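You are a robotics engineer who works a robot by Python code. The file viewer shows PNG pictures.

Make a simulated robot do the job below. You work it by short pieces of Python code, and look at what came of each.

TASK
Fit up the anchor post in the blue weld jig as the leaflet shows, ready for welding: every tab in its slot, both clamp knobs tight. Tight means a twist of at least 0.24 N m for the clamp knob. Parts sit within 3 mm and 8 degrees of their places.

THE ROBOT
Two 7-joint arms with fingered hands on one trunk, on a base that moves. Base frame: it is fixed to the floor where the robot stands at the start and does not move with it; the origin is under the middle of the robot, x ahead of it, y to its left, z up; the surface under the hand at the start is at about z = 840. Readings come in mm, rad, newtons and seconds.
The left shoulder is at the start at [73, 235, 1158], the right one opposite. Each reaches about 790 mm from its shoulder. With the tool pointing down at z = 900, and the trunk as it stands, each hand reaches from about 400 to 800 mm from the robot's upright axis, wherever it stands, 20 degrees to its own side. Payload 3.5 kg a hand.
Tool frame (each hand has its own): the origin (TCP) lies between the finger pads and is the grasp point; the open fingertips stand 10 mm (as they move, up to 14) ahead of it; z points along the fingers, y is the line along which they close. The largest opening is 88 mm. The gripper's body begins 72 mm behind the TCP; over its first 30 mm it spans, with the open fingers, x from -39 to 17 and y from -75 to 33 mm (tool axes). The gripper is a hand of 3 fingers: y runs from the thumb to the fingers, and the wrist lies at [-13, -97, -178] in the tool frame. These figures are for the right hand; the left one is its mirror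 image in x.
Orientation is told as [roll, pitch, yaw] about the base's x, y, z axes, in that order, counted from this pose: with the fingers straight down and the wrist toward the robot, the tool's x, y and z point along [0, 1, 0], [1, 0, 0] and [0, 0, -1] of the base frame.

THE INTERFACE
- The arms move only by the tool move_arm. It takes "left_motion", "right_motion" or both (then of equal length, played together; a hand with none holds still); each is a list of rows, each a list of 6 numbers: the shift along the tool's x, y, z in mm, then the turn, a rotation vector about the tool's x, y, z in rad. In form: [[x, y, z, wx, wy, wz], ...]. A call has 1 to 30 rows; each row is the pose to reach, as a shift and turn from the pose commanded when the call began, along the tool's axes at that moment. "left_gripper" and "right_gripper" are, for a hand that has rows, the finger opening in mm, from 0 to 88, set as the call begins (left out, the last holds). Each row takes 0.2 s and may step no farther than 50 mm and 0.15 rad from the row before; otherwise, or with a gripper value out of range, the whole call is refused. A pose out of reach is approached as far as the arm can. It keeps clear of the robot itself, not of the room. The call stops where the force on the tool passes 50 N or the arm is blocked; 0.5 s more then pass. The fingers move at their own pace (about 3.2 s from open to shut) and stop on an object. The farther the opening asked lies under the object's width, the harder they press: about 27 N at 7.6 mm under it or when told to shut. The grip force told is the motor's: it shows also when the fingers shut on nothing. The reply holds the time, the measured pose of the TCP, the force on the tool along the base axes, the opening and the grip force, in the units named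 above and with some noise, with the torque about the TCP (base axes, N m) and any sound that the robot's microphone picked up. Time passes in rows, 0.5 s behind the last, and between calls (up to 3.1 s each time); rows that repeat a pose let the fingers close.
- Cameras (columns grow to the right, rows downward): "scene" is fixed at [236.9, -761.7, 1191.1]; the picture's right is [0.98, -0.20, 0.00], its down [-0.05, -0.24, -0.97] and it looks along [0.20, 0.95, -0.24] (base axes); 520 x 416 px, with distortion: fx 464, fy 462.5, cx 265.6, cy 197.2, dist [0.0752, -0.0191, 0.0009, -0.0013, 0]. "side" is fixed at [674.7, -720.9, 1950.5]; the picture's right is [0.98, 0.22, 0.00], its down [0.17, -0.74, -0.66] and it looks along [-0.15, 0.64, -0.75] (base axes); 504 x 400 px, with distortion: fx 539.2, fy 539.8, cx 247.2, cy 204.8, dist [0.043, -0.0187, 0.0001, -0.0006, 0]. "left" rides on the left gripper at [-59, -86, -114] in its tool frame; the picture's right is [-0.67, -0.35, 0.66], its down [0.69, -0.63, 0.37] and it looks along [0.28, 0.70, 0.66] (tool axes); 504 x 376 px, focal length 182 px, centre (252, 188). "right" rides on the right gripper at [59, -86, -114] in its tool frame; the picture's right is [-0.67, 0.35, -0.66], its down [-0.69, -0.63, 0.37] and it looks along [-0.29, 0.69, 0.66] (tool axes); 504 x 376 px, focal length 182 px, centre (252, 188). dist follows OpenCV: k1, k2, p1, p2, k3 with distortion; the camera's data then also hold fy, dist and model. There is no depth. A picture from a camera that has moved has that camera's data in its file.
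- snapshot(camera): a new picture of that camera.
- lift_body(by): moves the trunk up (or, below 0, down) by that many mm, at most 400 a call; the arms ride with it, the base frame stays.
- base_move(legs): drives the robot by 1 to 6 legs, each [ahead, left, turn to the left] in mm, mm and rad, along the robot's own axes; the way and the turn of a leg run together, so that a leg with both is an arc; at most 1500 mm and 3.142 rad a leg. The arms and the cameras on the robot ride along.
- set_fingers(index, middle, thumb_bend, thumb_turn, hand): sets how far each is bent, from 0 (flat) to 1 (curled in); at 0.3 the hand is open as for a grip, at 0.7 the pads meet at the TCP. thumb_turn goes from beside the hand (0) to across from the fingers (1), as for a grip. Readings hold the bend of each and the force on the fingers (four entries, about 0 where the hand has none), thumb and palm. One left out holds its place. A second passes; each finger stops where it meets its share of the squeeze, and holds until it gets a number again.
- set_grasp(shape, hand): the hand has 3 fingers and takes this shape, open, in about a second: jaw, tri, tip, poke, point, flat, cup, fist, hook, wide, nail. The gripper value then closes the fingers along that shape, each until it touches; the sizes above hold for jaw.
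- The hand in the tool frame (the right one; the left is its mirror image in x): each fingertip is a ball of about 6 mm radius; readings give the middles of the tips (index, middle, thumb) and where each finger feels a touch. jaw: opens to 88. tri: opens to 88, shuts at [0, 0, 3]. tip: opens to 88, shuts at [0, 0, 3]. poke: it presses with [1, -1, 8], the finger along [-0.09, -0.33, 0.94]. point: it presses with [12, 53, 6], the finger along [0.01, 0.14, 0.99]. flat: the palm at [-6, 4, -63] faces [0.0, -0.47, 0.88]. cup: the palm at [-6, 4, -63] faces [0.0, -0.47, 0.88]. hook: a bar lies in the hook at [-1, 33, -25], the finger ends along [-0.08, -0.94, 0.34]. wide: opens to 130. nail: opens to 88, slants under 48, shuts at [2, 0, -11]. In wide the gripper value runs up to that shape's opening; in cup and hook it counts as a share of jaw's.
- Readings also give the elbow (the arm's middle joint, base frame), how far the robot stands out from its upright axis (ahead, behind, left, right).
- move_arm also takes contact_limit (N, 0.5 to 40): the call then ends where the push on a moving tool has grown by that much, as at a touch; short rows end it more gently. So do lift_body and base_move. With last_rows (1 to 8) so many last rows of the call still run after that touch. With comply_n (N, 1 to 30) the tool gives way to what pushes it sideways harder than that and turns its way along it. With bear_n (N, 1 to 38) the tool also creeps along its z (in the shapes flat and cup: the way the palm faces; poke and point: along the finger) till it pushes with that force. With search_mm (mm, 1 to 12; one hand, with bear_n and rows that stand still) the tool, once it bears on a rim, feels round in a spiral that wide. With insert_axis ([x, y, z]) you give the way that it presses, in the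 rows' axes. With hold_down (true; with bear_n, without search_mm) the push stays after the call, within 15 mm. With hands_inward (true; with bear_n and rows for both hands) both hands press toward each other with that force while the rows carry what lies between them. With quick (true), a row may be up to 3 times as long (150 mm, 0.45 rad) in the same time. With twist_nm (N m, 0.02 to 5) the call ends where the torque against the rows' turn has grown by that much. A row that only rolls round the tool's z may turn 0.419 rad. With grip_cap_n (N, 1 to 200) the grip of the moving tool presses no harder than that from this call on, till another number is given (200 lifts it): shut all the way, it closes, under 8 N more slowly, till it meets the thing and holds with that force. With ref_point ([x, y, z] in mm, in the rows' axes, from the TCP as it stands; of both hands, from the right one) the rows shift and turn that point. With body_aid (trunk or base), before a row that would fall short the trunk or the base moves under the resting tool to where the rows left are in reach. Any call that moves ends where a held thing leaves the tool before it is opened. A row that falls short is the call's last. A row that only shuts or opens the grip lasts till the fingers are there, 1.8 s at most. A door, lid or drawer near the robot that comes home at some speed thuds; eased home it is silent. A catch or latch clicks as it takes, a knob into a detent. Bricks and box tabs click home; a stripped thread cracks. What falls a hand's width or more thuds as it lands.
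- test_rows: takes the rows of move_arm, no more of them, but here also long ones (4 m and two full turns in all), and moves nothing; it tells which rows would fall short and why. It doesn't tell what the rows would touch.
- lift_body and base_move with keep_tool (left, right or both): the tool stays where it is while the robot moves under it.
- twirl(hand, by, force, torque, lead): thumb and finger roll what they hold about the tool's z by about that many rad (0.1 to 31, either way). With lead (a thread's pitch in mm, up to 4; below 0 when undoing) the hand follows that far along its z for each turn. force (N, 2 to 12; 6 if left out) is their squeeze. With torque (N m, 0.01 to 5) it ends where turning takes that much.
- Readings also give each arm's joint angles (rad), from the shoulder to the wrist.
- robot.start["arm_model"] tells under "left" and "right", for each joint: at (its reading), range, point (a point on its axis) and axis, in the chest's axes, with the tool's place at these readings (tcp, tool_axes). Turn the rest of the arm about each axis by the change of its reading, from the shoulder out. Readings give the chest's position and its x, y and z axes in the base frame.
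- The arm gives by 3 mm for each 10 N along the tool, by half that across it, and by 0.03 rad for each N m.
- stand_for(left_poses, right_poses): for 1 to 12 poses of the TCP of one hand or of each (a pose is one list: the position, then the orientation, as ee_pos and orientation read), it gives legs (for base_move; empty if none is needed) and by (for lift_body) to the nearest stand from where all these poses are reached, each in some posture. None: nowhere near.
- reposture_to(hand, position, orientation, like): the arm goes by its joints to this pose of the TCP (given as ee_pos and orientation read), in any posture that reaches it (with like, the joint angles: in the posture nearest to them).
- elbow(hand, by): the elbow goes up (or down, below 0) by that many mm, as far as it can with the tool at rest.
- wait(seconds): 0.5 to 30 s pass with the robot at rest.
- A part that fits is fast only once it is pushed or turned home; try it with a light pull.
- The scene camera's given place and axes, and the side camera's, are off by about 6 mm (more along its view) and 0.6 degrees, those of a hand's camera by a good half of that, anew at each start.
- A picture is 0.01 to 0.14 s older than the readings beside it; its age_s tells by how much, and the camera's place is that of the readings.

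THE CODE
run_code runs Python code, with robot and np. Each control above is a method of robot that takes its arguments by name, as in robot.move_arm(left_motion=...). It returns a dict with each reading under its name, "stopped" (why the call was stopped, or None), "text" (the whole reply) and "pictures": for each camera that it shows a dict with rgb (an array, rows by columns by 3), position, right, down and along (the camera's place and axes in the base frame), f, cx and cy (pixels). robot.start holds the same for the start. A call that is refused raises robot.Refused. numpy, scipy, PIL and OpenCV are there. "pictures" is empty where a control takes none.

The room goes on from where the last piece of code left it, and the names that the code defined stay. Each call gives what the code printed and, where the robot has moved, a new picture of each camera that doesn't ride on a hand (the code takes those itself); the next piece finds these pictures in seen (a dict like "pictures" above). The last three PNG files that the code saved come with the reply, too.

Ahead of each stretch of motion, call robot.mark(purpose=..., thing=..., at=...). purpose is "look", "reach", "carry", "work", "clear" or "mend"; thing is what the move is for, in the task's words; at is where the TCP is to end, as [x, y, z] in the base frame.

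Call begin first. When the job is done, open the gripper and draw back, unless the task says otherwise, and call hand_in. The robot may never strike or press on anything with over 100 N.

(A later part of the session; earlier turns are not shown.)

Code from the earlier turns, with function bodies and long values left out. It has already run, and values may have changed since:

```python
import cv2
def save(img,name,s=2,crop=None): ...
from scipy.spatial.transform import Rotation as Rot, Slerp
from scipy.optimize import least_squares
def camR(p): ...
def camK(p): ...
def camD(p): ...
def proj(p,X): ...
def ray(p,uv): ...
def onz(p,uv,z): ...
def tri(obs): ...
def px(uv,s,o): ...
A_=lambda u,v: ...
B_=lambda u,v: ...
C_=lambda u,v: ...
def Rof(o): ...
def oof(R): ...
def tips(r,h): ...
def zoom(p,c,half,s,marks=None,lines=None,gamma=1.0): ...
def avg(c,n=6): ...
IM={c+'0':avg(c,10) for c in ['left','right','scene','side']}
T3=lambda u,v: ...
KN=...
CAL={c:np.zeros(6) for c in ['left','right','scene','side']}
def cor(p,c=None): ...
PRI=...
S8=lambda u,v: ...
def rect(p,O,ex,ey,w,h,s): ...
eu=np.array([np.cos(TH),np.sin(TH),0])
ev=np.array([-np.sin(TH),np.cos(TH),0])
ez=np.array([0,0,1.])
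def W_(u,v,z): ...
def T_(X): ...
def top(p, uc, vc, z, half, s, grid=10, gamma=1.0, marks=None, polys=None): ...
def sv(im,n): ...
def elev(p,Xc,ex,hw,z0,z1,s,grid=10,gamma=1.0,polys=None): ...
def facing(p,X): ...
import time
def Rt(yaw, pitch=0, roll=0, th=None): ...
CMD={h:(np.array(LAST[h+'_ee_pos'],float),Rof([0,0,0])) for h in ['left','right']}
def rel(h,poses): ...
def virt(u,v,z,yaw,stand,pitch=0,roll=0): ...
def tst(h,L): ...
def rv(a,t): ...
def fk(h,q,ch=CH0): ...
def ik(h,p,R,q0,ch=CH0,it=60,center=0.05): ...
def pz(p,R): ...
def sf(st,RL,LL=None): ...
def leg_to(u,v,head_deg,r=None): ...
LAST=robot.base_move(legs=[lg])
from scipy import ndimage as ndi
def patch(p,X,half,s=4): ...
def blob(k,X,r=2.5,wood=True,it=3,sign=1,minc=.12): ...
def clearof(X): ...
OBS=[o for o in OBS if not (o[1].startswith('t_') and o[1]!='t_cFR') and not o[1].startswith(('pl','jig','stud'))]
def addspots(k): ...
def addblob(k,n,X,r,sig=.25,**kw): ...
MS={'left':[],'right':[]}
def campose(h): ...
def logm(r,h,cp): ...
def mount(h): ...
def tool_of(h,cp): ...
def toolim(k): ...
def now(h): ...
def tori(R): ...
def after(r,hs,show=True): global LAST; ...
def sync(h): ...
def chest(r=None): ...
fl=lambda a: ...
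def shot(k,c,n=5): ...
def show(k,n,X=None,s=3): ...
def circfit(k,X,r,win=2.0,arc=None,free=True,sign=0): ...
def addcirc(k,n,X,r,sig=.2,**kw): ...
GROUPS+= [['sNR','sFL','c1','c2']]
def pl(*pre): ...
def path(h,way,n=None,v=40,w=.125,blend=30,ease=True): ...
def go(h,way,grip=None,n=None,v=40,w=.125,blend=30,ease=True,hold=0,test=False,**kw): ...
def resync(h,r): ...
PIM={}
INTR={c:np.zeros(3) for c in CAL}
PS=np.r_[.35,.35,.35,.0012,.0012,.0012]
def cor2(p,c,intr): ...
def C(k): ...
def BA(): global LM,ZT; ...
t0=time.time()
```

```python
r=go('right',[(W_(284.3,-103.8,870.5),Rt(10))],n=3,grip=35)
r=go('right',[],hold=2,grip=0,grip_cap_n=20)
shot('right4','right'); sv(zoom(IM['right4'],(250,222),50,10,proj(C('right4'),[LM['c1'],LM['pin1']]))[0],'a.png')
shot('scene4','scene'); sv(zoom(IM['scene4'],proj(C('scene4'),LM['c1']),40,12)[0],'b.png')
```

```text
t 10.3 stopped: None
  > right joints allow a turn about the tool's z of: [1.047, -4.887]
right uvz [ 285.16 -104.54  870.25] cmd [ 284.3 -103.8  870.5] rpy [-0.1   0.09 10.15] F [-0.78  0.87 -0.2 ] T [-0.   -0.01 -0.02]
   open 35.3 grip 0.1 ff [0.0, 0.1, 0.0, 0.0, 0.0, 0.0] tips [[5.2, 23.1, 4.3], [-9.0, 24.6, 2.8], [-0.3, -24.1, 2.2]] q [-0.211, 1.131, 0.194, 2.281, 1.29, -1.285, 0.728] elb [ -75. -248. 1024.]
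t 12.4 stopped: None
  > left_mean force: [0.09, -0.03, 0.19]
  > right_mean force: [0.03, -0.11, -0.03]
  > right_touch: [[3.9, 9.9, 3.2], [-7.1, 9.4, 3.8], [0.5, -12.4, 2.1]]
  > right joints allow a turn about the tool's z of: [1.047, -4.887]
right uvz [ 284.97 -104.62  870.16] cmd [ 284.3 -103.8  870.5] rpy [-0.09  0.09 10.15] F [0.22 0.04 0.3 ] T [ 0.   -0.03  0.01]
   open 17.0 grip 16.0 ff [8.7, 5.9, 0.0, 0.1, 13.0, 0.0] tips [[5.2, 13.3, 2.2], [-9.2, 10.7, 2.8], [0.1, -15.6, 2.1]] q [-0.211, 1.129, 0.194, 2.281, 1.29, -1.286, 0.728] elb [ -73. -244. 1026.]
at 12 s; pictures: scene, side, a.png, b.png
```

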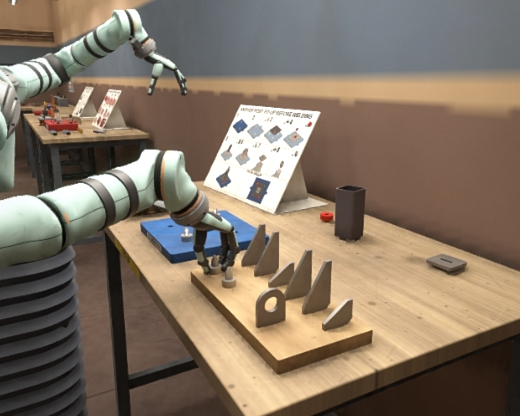

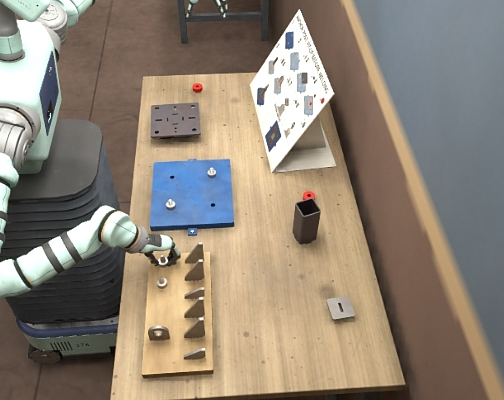

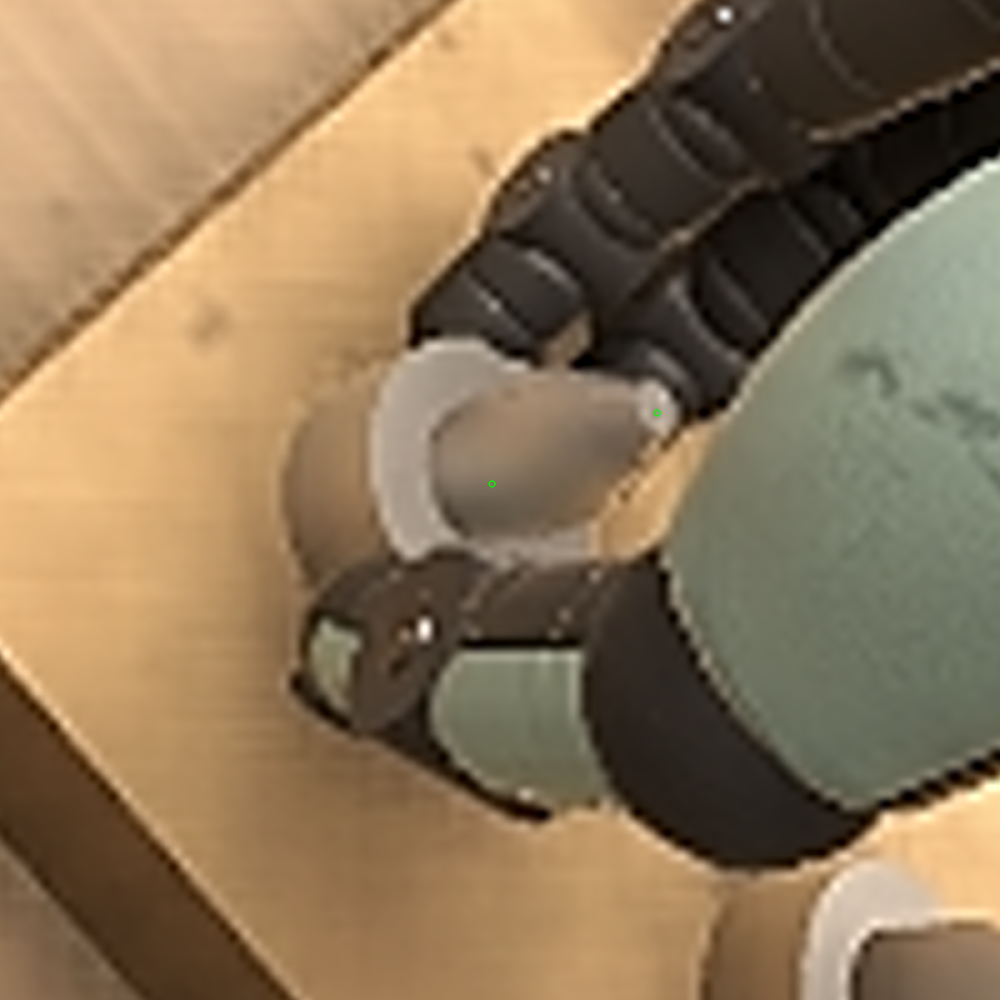

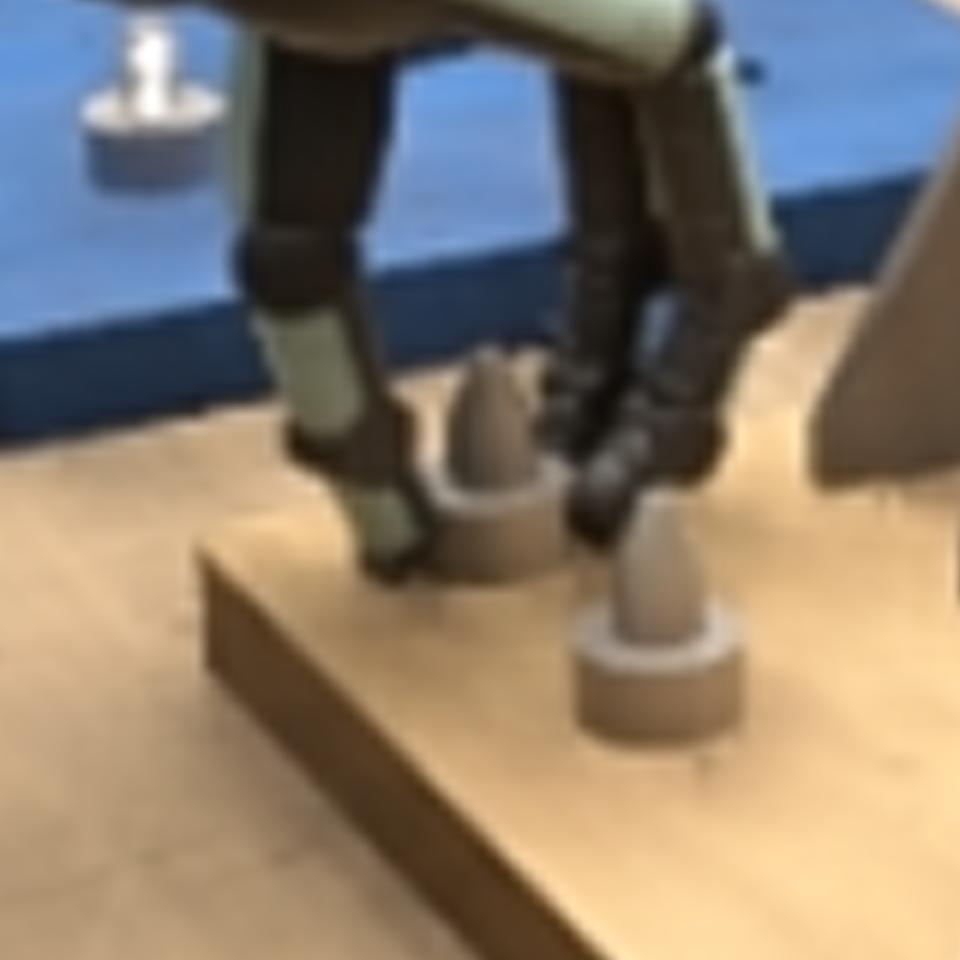

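```python
def intool(k,X):
    p,R=toolim(k); return R.T@(np.array(X)-p)
c4=circfit('right4',LM['c1'],12,sign=-1,arc=(0,130),free=False); print(T_(c4[0]),c4[2],intool('right4',c4[0]),intool('right4',LM['c1']))
off=intool('right4',LM['c1'])
R=Rt(10); tgt=LM['holeFR']+12.3*ez-R@off
err=now('right')[0]-CMD['right'][0]
robot.mark(purpose='carry',thing='locating pin',at=fl(tgt))
p0=CMD['right'][0]
def go_list(h,L,grip=None,**kw):
    a={h+'_motion':rel(h,L)}
    t=robot.test_rows(**a)['text']
    if not t.startswith('every row'): print(t); raise RuntimeError('out of reach')
    if grip is not None: a[h+'_gripper']=float(grip)
    r=robot.move_arm(**a,**kw); CMD[h]=L[-1]
    if r['stopped'] or 'bear_n' in kw or 'comply_n' in kw: resync(h,r)
    return after(r,[h])
def chain(h,first,way,**kw):
    c=CMD[h]; CMD[h]=first[-1]
    try: return first+path(h,way,**kw)
    finally: CMD[h]=c
def lift(h,dz=(4,11,22)): return [(CMD[h][0]+d*ez,CMD[h][1]) for d in dz]
L=chain('right',lift('right'),[(p0+65*ez,R),(W_(305,-20,938),R),(tgt-err+60*ez,R),(tgt-err+25*ez,R)])
r=go_list('right',L)
shot('right5','right'); p,Rr=toolim('right5'); p4,R4=toolim('right4')
mv=lambda X:p+Rr@R4.T@(X-p4)
sv(zoom(IM['right5'],(240,222),50,10,proj(C('right5'),[mv(LM['c1']),mv(LM['pin1']),LM['holeFR']]))[0],'a.png')
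shot('scene5','scene'); sv(elev(C('scene5'),LM['holeFR'],facing(C('scene5'),LM['holeFR']),40,845,925,10),'b.png'); show('right5','c.png')
```

```text
[ 285.08 -104.6   871.9 ] 0.10317011824678257 [-0.    0.11 -1.74] [-0.73  0.04 -1.74]
t 15.5 stopped: None
  > right_touch: [[5.7, 9.3, 2.7], [-7.0, 8.8, 3.1], [-0.5, -12.1, 1.9]]
  > right joints allow a turn about the tool's z of: [0.873, -2.618]
right uvz [410.98  79.33 895.1 ] cmd [411.    80.15 895.49] rpy [-0.22  0.11 10.15] F [ 0.74 -0.33 -0.5 ] T [-0.05 -0.02  0.01]
   open 14.8 grip 19.7 ff [12.3, 6.7, 0.0, 0.1, 18.6, 0.0] tips [[6.1, 13.3, 2.7], [-9.2, 10.7, 2.8], [0.1, -15.6, 2.1]] q [0.744, 0.911, -0.593, 2.08, 1.19, -1.703, 1.339] elb [ 148. -176. 1004.]
at 16 s; pictures: scene, side, a.png, b.png, c.png
```

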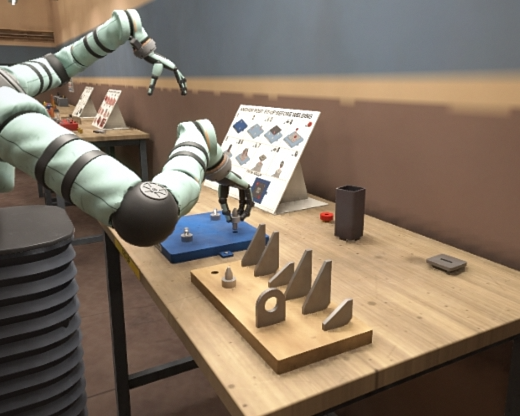

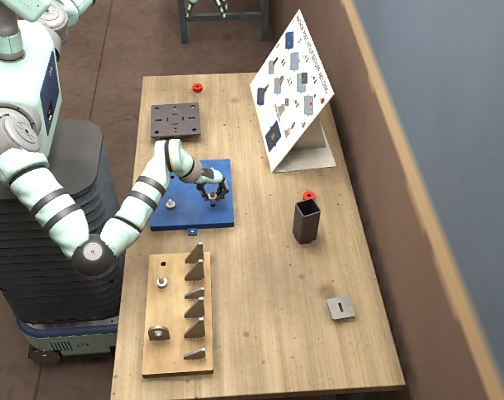

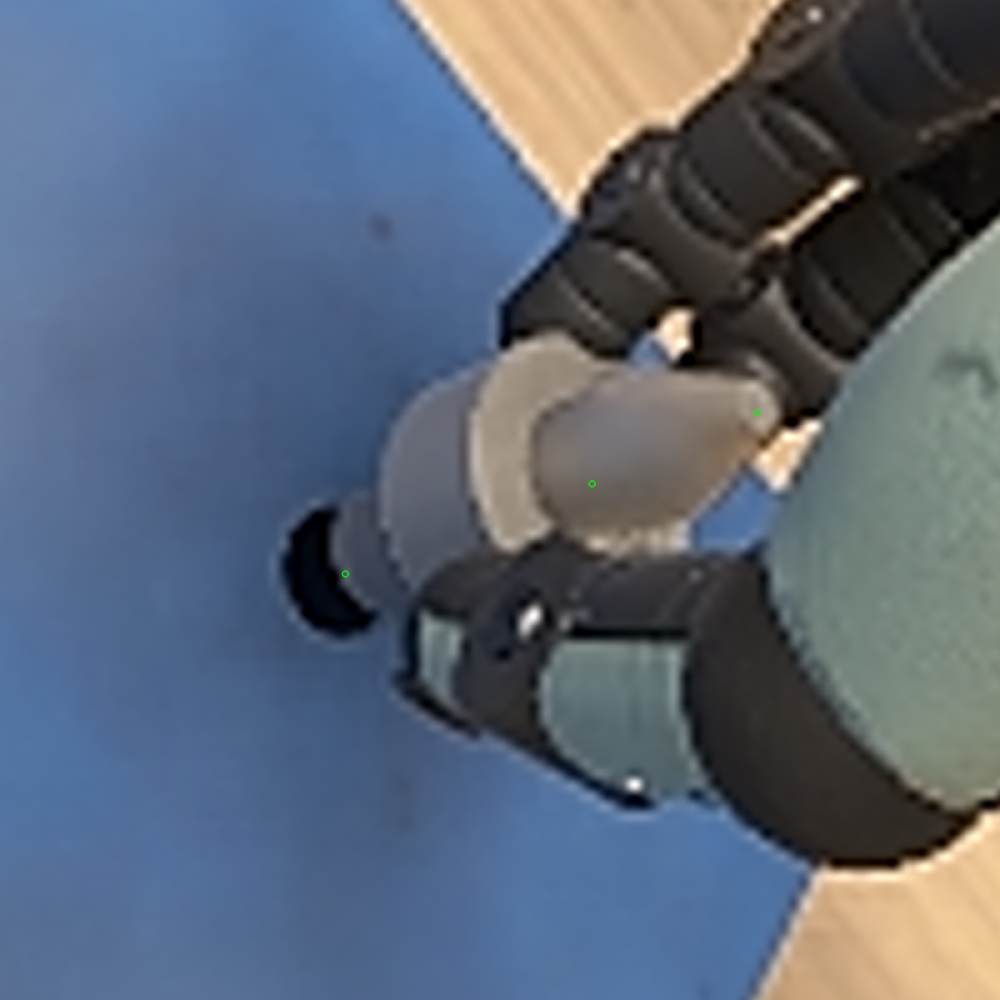

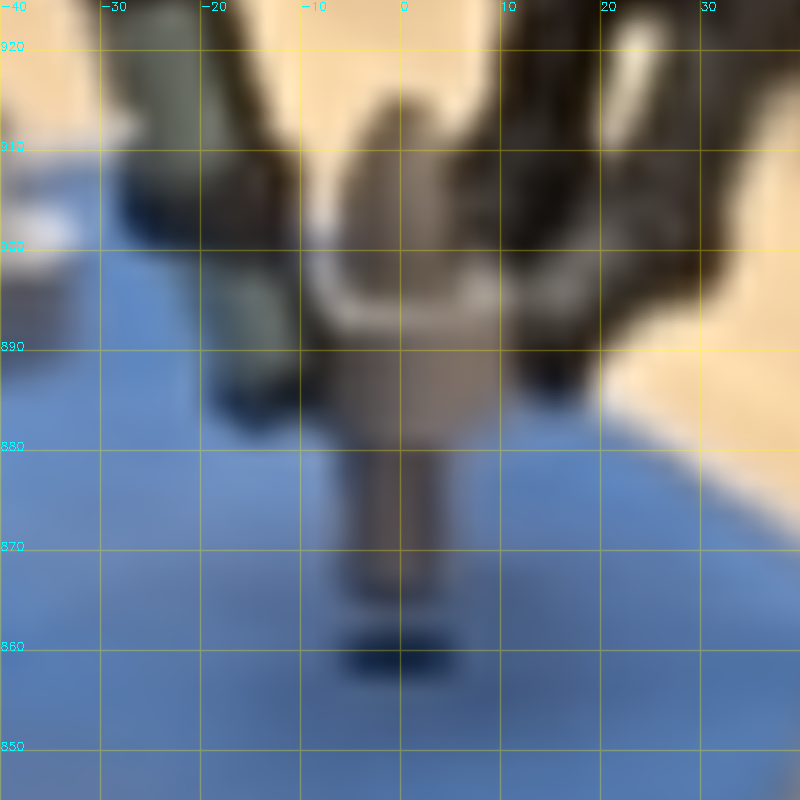

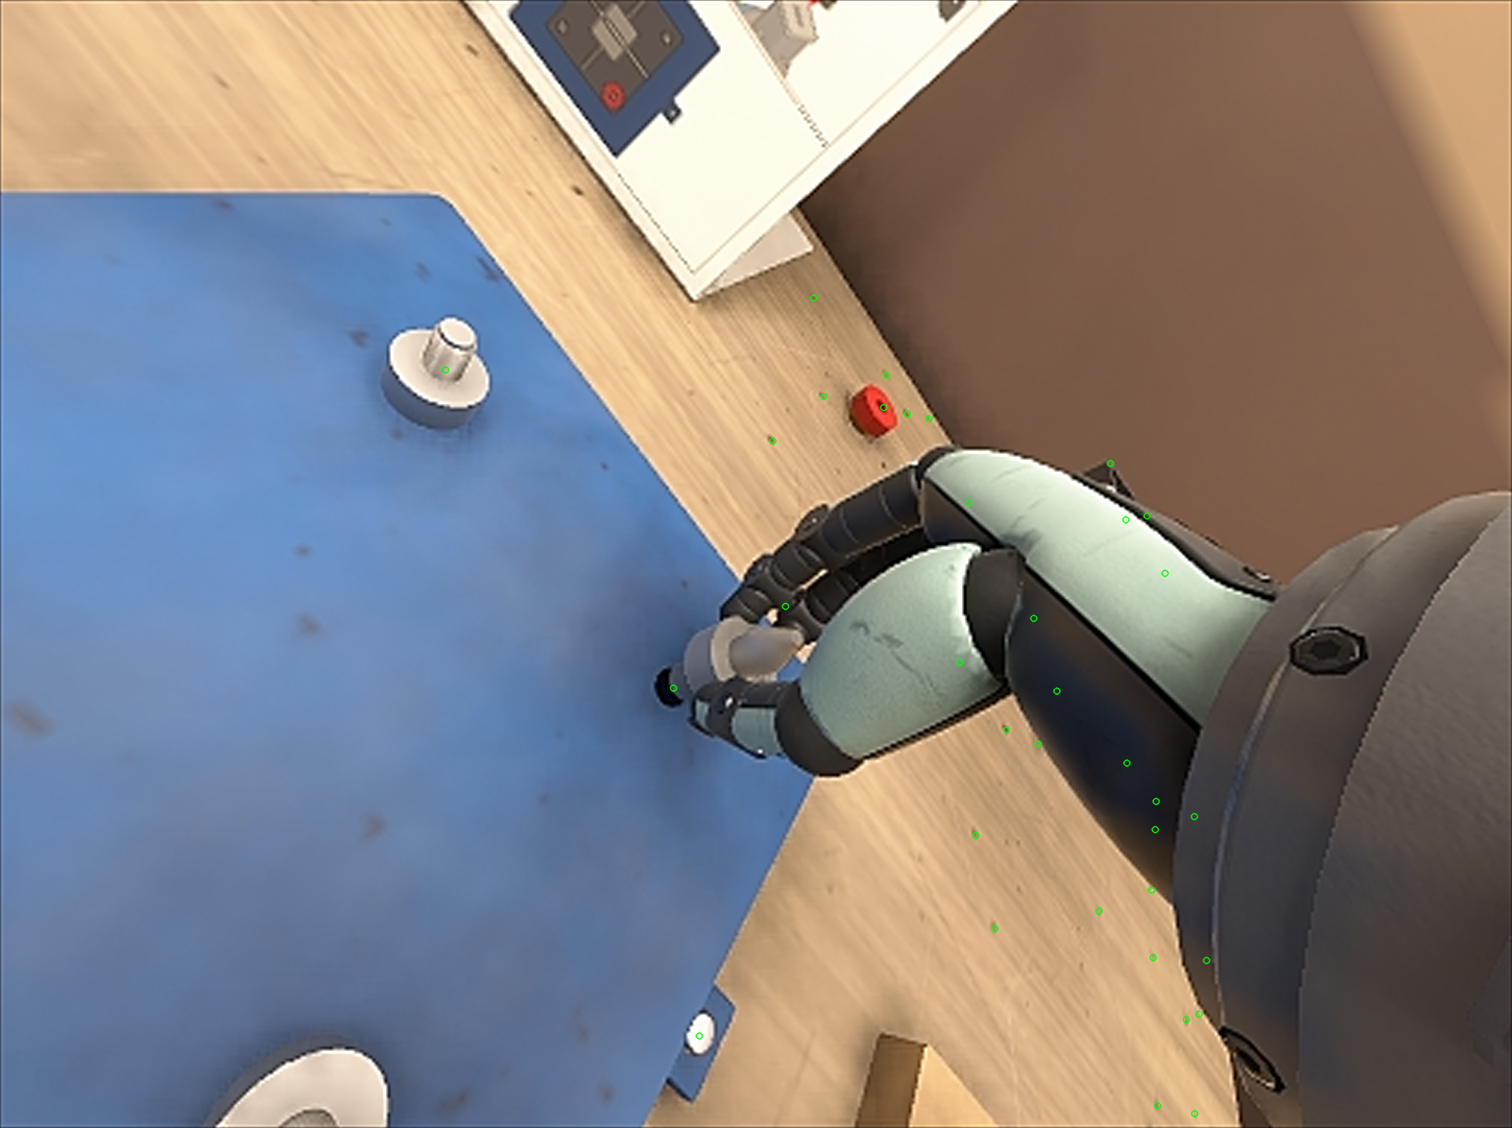

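```python
hc=circfit('right5',LM['holeFR'],6,arc=(40,220),free=False,sign=1); print('hole',T_(hc[0]),hc[2])
cc=circfit('right5',mv(LM['c1']),12,sign=-1,arc=(0,130),free=False); print('collar',T_(cc[0]),cc[2],T_(mv(LM['c1'])))
cb=circfit('right5',mv(LM['c1']-12*ez),12,arc=(60,150),free=False); print('collar bottom',T_(cb[0]),cb[2])
sb=circfit('right5',mv(LM['c1']-31*ez),5.5,arc=(80,180),free=False,sign=-1); print('shank bottom',T_(sb[0]),sb[2])
s=circfit('right5',LM['sFL'],12); print('sFL',T_(s[0]),s[1:])
```

```text
hole [411.39  79.37 859.58] 0.10560596955374102
collar [411.02  79.61 896.84] 0.19119206720337267 [410.97  78.73 896.84]
collar bottom [410.99  79.71 884.84] 0.05117518587891201
shank bottom [412.35  79.51 865.84] 0.12013784288967022
sFL [411.34 190.81 871.92] (np.float64(12.005367603656858), np.float64(0.10180409381225353))
at 16 s; pictures: none, as the robot has not moved
```

```python
p0,R=CMD['right']; d=W_(.5,-.2,0)
r=go_list('right',[(p0+d-z*ez,R) for z in (4,8,13,18,22,25,26.5)],contact_limit=5)
```

```text
t 16.7 stopped: stopped in row 3 (right hand): the force on the tool changed by as much as was asked; the commanded pose now lies on the row's line, as far along as the tool got
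  > right_touch: [-, [-7.1, 5.1, 6.2], -]
  > right joints allow a turn about the tool's z of: [0.873, -2.793]
  > stopped in row 3 (right hand): the force on the tool changed by as much as was asked; the commanded pose now lies on the row's line, as far along as the tool got
right uvz [410.3   82.08 889.48] cmd [410.39  81.77 889.26] rpy [ 0.02  0.03 10.17] F [-2.   2.7  1. ] T [0.02 0.04 0.03]
   open 8.3 grip 20.5 ff [0.0, 5.5, 0.0, 0.0, 0.0, 0.1] tips [[5.4, 2.1, 0.0], [-10.0, 7.4, 2.1], [2.8, -5.4, 0.1]] q [0.735, 0.901, -0.6, 2.072, 1.169, -1.686, 1.328] elb [ 149. -173. 1003.]
at 17 s; pictures: scene, side
```

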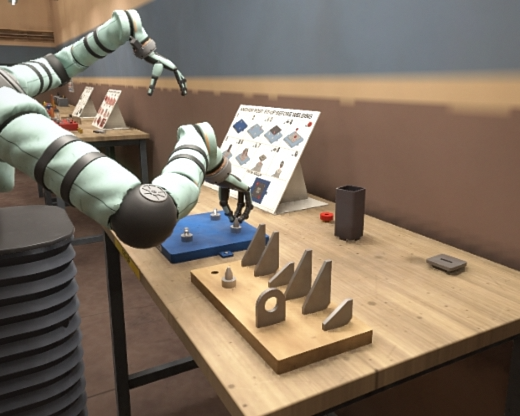

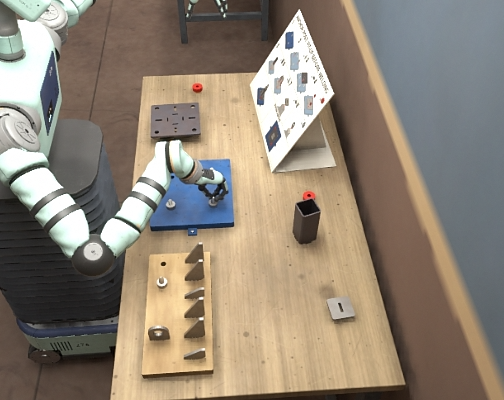

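```python
shot('right6','right'); sv(zoom(IM['right6'],(240,222),50,10,proj(C('right6'),[LM['holeFR']+z*ez for z in (0,12.3,32)]))[0],'a.png')
shot('scene6','scene'); sv(elev(C('scene6'),LM['holeFR'],facing(C('scene6'),LM['holeFR']),40,845,925,10),'b.png')
shot('side6','side'); sv(zoom(IM['side6'],proj(C('side6'),LM['holeFR']),30,14,proj(C('side6'),[LM['holeFR']+z*ez for z in (0,12.3,32)]))[0],'c.png')
print(LAST['text'])
```

```text
t: 16.7
left_ee_pos: [241.7, 637.7, 1150.0]
left_orientation: [-0.002, 0.001, 0.301]
left_force: [0.5, 0.1, 0.7]
left_torque: [0.01, 0.0, -0.01]
left_opening: 87.6
left_grasp_force: 0.0
left_shape: jaw
left_bend: [0.3, 0.3, 0.3, 0.97]
left_finger forces: [0.0, 0.1, 0.1, 0.0, 0.0, 0.1]
left_fingertips: [[-5.2, 49.4, 2.7], [8.4, 50.2, 2.6], [0.3, -49.5, 1.1]]
left_joint angles: [1.428, 1.388, -0.693, 1.939, 1.983, -1.906, 1.482]
left_elbow: [-76.2, 758.8, 1211.7]
right_ee_pos: [370.0, 198.2, 888.9]
right_orientation: [-0.001, 0.001, 0.474]
right_force: [-2.7, 2.0, 1.0]
right_torque: [0.01, 0.05, 0.03]
right_opening: 8.3
right_grasp_force: 20.5
right_shape: jaw
right_bend: [0.72, 0.69, 0.66, 1.0]
right_finger forces: [0.0, 5.5, 0.0, 0.0, 0.0, 0.1]
right_fingertips: [[5.4, 2.1, 0.0], [-10.0, 7.4, 2.1], [2.8, -5.4, 0.1]]
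right_touch: [-, [-7.1, 5.1, 6.2], -]
right_joint angles: [0.735, 0.901, -0.6, 2.072, 1.169, -1.686, 1.328]
right_elbow: [192.8, -121.6, 1002.9]
right joints allow a turn about the tool's z of: [0.873, -2.793]
trunk travel left (down, up): [-226.0, 228.0]
robot x, y, heading: [-163.6, 227.0, 0.3]
stands out: [573.0, 262.0, 553.0, 514.0]
chest position: [-150.3, 234.2, 1148.8]
chest axes: [[0.9459, 0.2921, -0.141], [-0.2952, 0.9554, -0.0008], [0.1344, 0.0424, 0.99]]
stopped in row 3 (right hand): the force on the tool changed by as much as was asked; the commanded pose now lies on the row's line, as far along as the tool got
at 17 s; pictures: a.png, b.png, c.png
```

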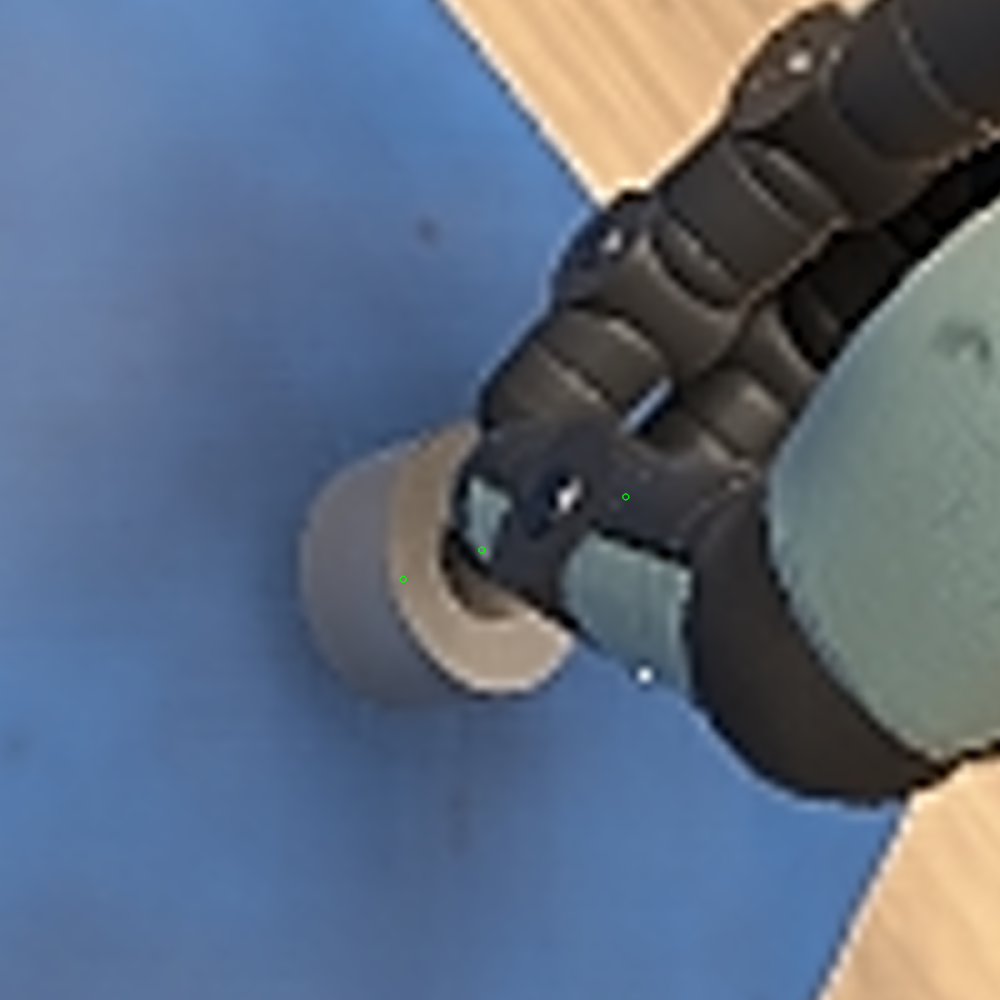

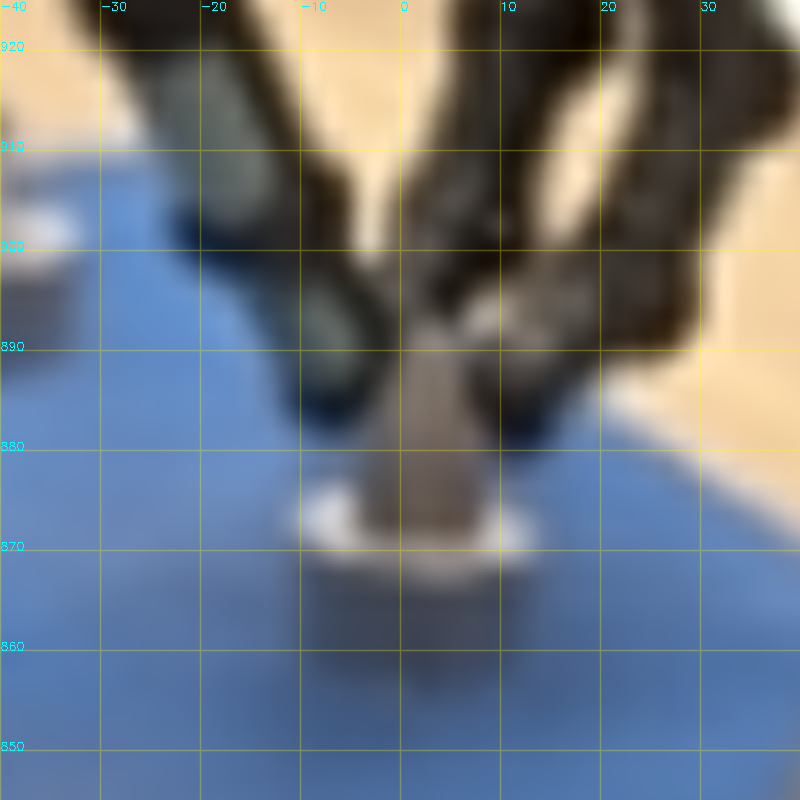

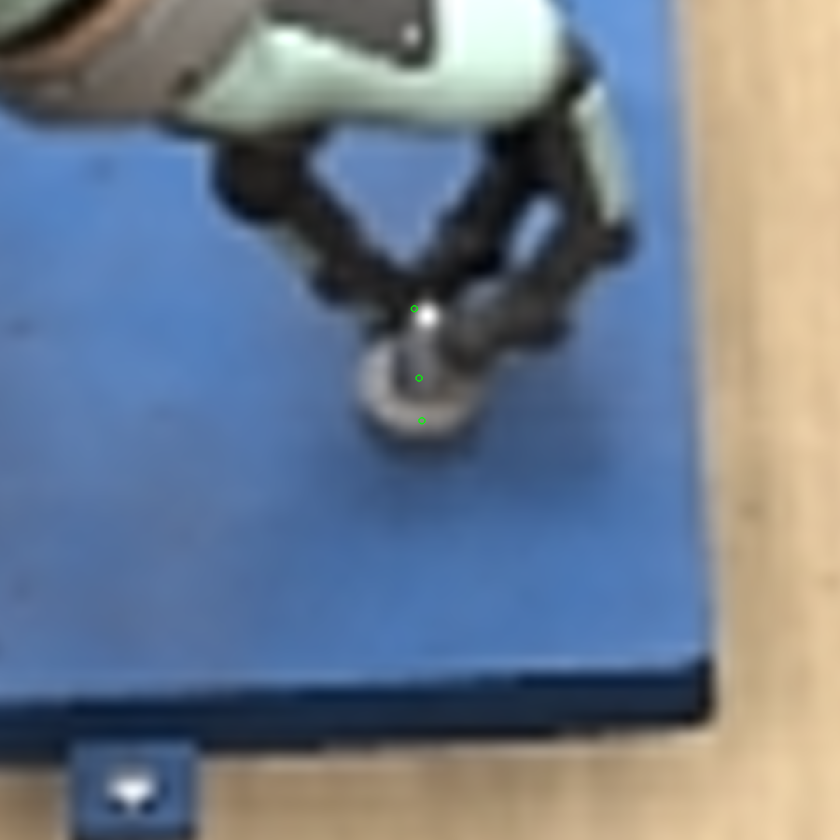

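```python
R=Rt(10)
robot.mark(purpose='clear',thing='locating pin',at=fl(CMD['right'][0]+25*ez))
r=go_list('right',lift('right',(0.5,3,10,25)),grip=38)
shot('right7','right')
robot.mark(purpose='reach',thing='second locating pin',at=fl(W_(285,-163.5,871)))
r=go('right',[(W_(385,40,950),R),(W_(295,-50,950),R),(W_(285,-163.5,935),R),(W_(285,-163.5,884),R)])
shot('right8','right')
c=circfit('right7',LM['holeFR']+12.3*ez,12,sign=0,arc=(0,230),free=False); print('pin in jig',T_(c[0]),c[2])
c=circfit('right8',LM['c2'],12,sign=-1,arc=(-20,150),free=False); print('pin2',T_(c[0]),c[2])
sv(zoom(IM['right7'],(240,222),50,10,proj(C('right7'),[LM['holeFR']+z*ez for z in (0,12.3,32)]))[0],'a.png')
shot('scene8','scene'); sv(elev(C('scene8'),LM['holeFR'],facing(C('scene8'),LM['holeFR']),40,845,925,8),'b.png')
```

```text
t 19.4 stopped: None
  > right joints allow a turn about the tool's z of: [0.873, -2.443]
right uvz [412.67  80.55 913.72] cmd [410.39  81.77 914.26] rpy [-0.13  0.08 10.24] F [-0.69 -0.21 -0.2 ] T [-0.02 -0.02 -0.02]
   open 37.9 grip 0.1 ff [0.0, 0.0, 0.0, 0.1, 0.1, 0.0] tips [[4.8, 24.2, 2.8], [-8.4, 24.9, 1.9], [0.2, -26.1, 2.2]] q [0.784, 0.927, -0.583, 2.093, 1.251, -1.745, 1.365] elb [ 157. -174. 1014.]
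t 22.6 stopped: None
  > right joints allow a turn about the tool's z of: [1.396, -4.538]
right uvz [ 284.54 -164.38  881.45] cmd [ 285.  -163.5  884. ] rpy [-0.11  0.21 10.13] F [ 0.29 -0.4  -0.9 ] T [-0.01  0.01  0.01]
   open 37.9 grip 0.1 ff [0.1, 0.1, 0.0, 0.0, 0.0, 0.0] tips [[4.8, 24.2, 2.8], [-8.4, 24.9, 1.9], [0.0, -26.4, 2.4]] q [-0.311, 1.148, 0.379, 2.149, 1.477, -1.236, 0.485] elb [ -91. -252. 1038.]
pin in jig [411.88  78.86 871.88] 0.09993461573533402
pin2 [ 282.66 -164.61  871.93] 0.1152268986916507
at 23 s; pictures: scene, side, a.png, b.png
```

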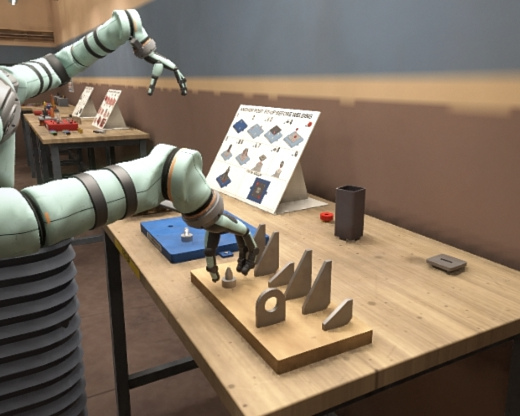

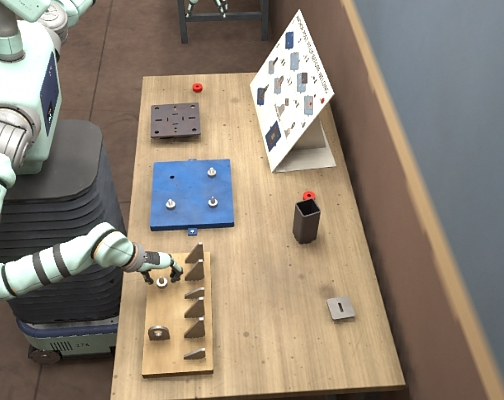

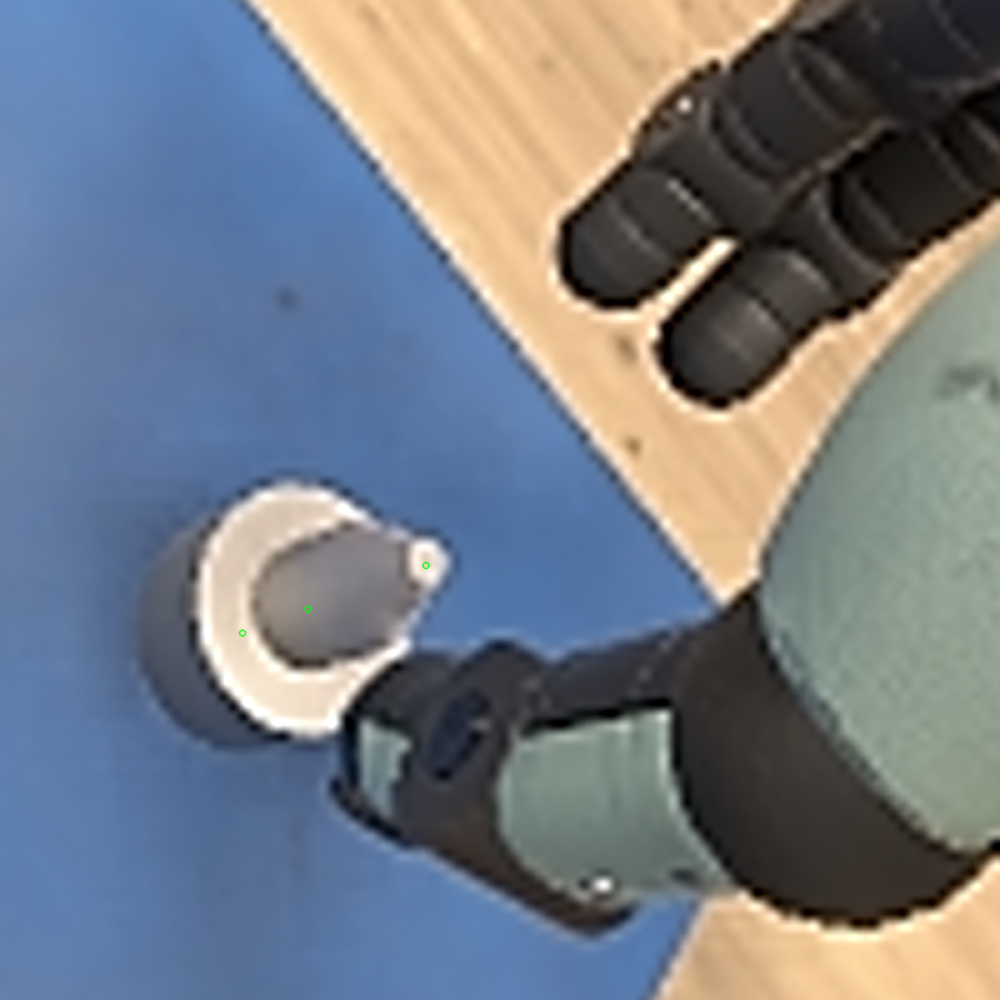

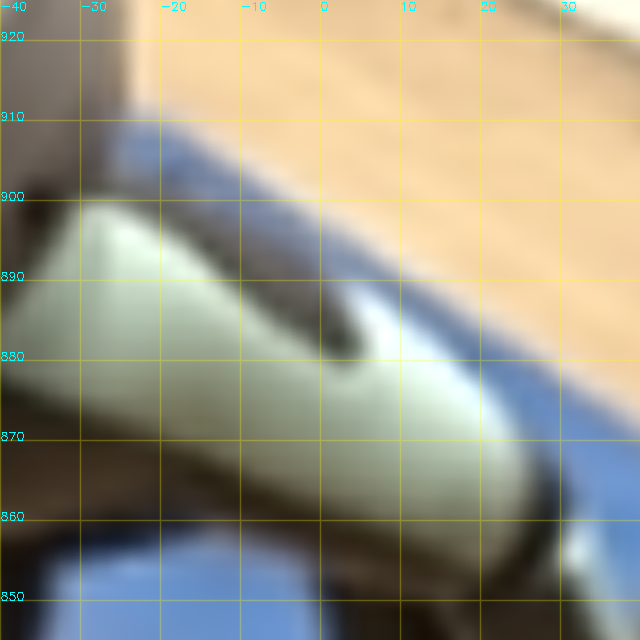

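```python
print(T_(now('right')[0]),tori(now('right')[1]),T_(LAST['right_ee_pos']))
shot('right8b','right')
c=circfit('right8b',LM['c2'],12,sign=-1,arc=(-20,150),free=False); print('pin2',T_(c[0]),c[2])
for i in range(4):
    shot('tmp','right',1); c=circfit('tmp',LM['c2'],12,sign=-1,arc=(-20,150),free=False); print(IM['tmp']['age_s'],IM['tmp']['position'],T_(c[0]),c[2])
show('right8b','a.png')
print(np.array([m[0] for m in MS['right']]).std(0), np.array([m[0] for m in MS['left']]).std(0))
```

```text
[ 284.54 -164.38  881.45] [-0.11  0.21 10.13] [ 284.84 -163.52  883.2 ]
pin2 [ 282.64 -164.62  871.93] 0.11636929998429935
0.045 [216.7 -60.5 996.7] [ 282.67 -164.61  871.93] 0.10985319403628324
0.045 [216.7 -60.5 996.7] [ 282.64 -164.62  871.93] 0.11890677437280495
0.045 [216.7 -60.5 996.7] [ 282.67 -164.61  871.93] 0.12139003326861264
0.045 [216.7 -60.5 996.7] [ 282.68 -164.61  871.93] 0.10228251857289195
[0.7  0.69 1.01] [0.81 0.59 0.88]
at 23 s; pictures: a.png
```

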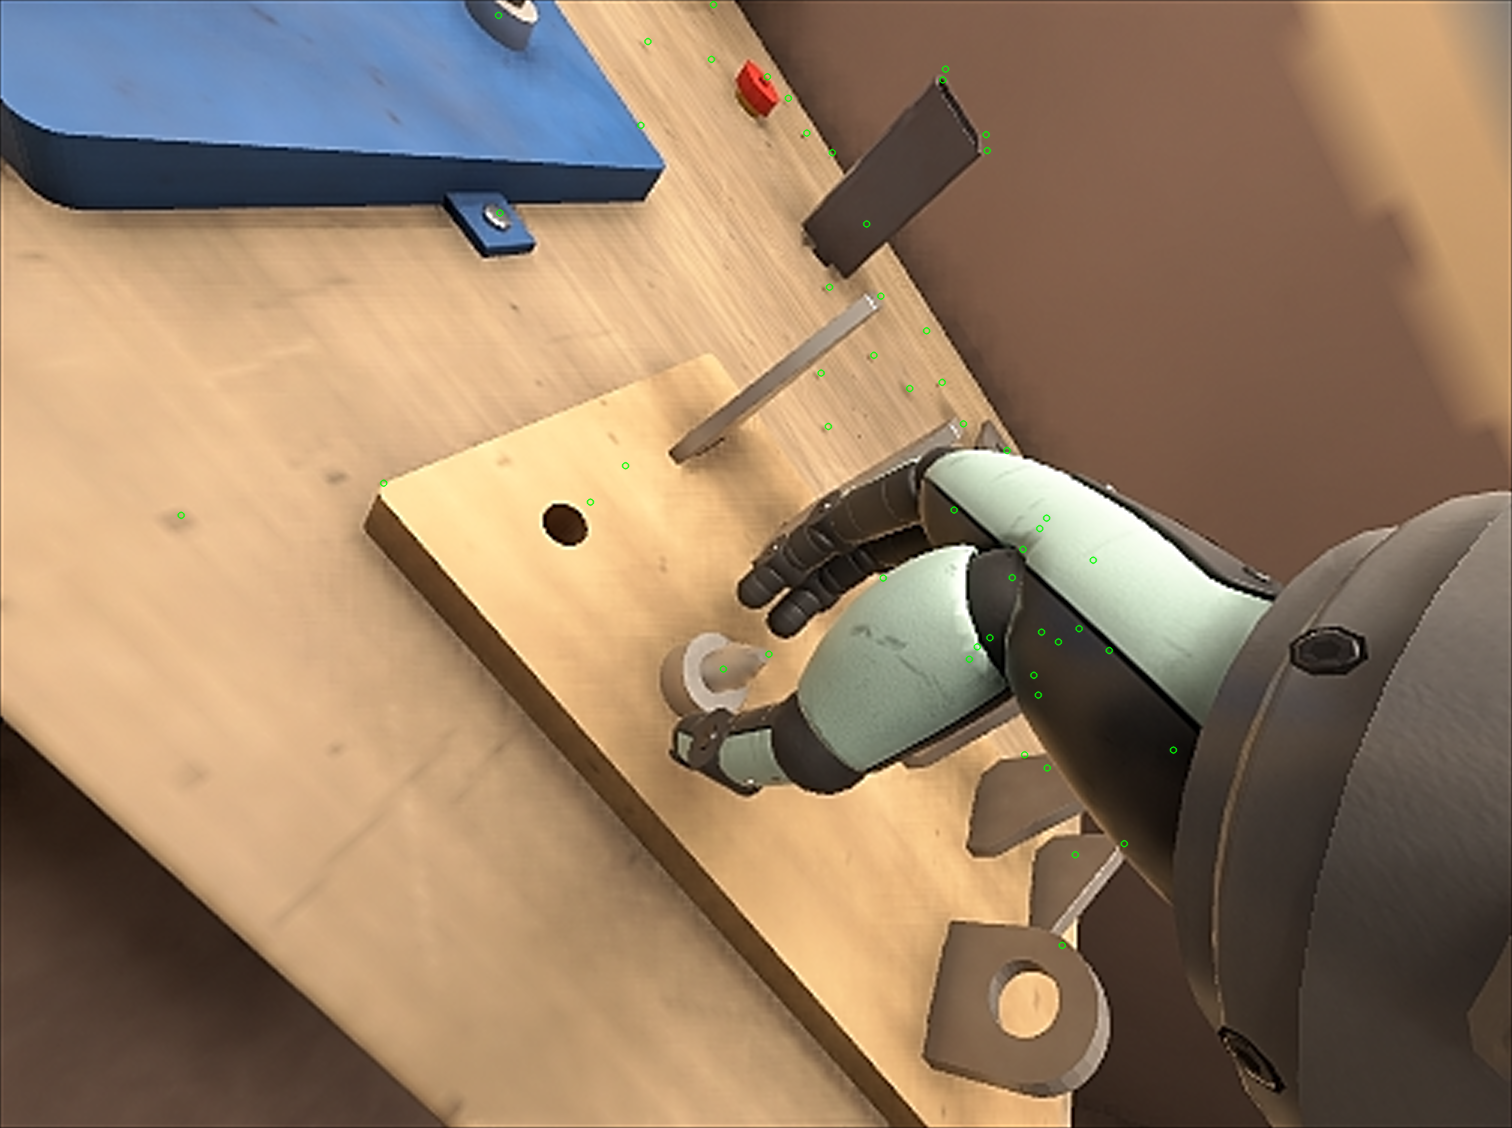

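```python
r=go('right',[(W_(285,-163.0,869.8),Rt(10))],n=3,grip=34)
r=go('right',[],hold=2,grip=0,grip_cap_n=8)
shot('right9','right'); sv(zoom(IM['right9'],(250,222),50,10,proj(C('right9'),[LM['c2'],LM['pin2']]))[0],'a.png')
```

```text
t 23.8 stopped: None
  > right joints allow a turn about the tool's z of: [1.396, -4.538]
right uvz [ 283.91 -163.3   869.97] cmd [ 285.  -163.   869.8] rpy [-0.06  0.08 10.12] F [ 0.02 -0.63  0.4 ] T [-0.02  0.02  0.03]
   open 34.9 grip 0.1 ff [0.1, 0.0, 0.0, 0.0, 0.0, 0.0] tips [[5.0, 22.7, 2.7], [-9.0, 22.9, 3.2], [-0.7, -22.7, 1.9]] q [-0.295, 1.107, 0.346, 2.131, 1.44, -1.23, 0.457] elb [ -94. -246. 1026.]
t 25.7 stopped: None
  > left_mean force: [0.16, -0.23, -0.06]
  > right_mean force: [-0.04, 0.12, 1.28]
  > right_touch: [[5.0, 12.2, 4.4], [-6.8, 8.9, 2.7], [-0.9, -12.2, 1.9]]
  > right joints allow a turn about the tool's z of: [1.396, -4.538]
right uvz [ 283.96 -162.88  870.21] cmd [ 285.  -163.   869.8] rpy [-0.04  0.03 10.14] F [-0.07  0.12  1.6 ] T [ 0.02 -0.01  0.  ]
   open 17.3 grip 7.6 ff [5.7, 2.2, 0.1, 0.0, 6.0, 0.0] tips [[5.4, 14.3, 3.0], [-10.4, 12.4, 3.2], [-0.5, -16.8, 1.1]] q [-0.295, 1.105, 0.346, 2.131, 1.44, -1.229, 0.457] elb [ -94. -246. 1026.]
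at 26 s; pictures: scene, side, a.png
```

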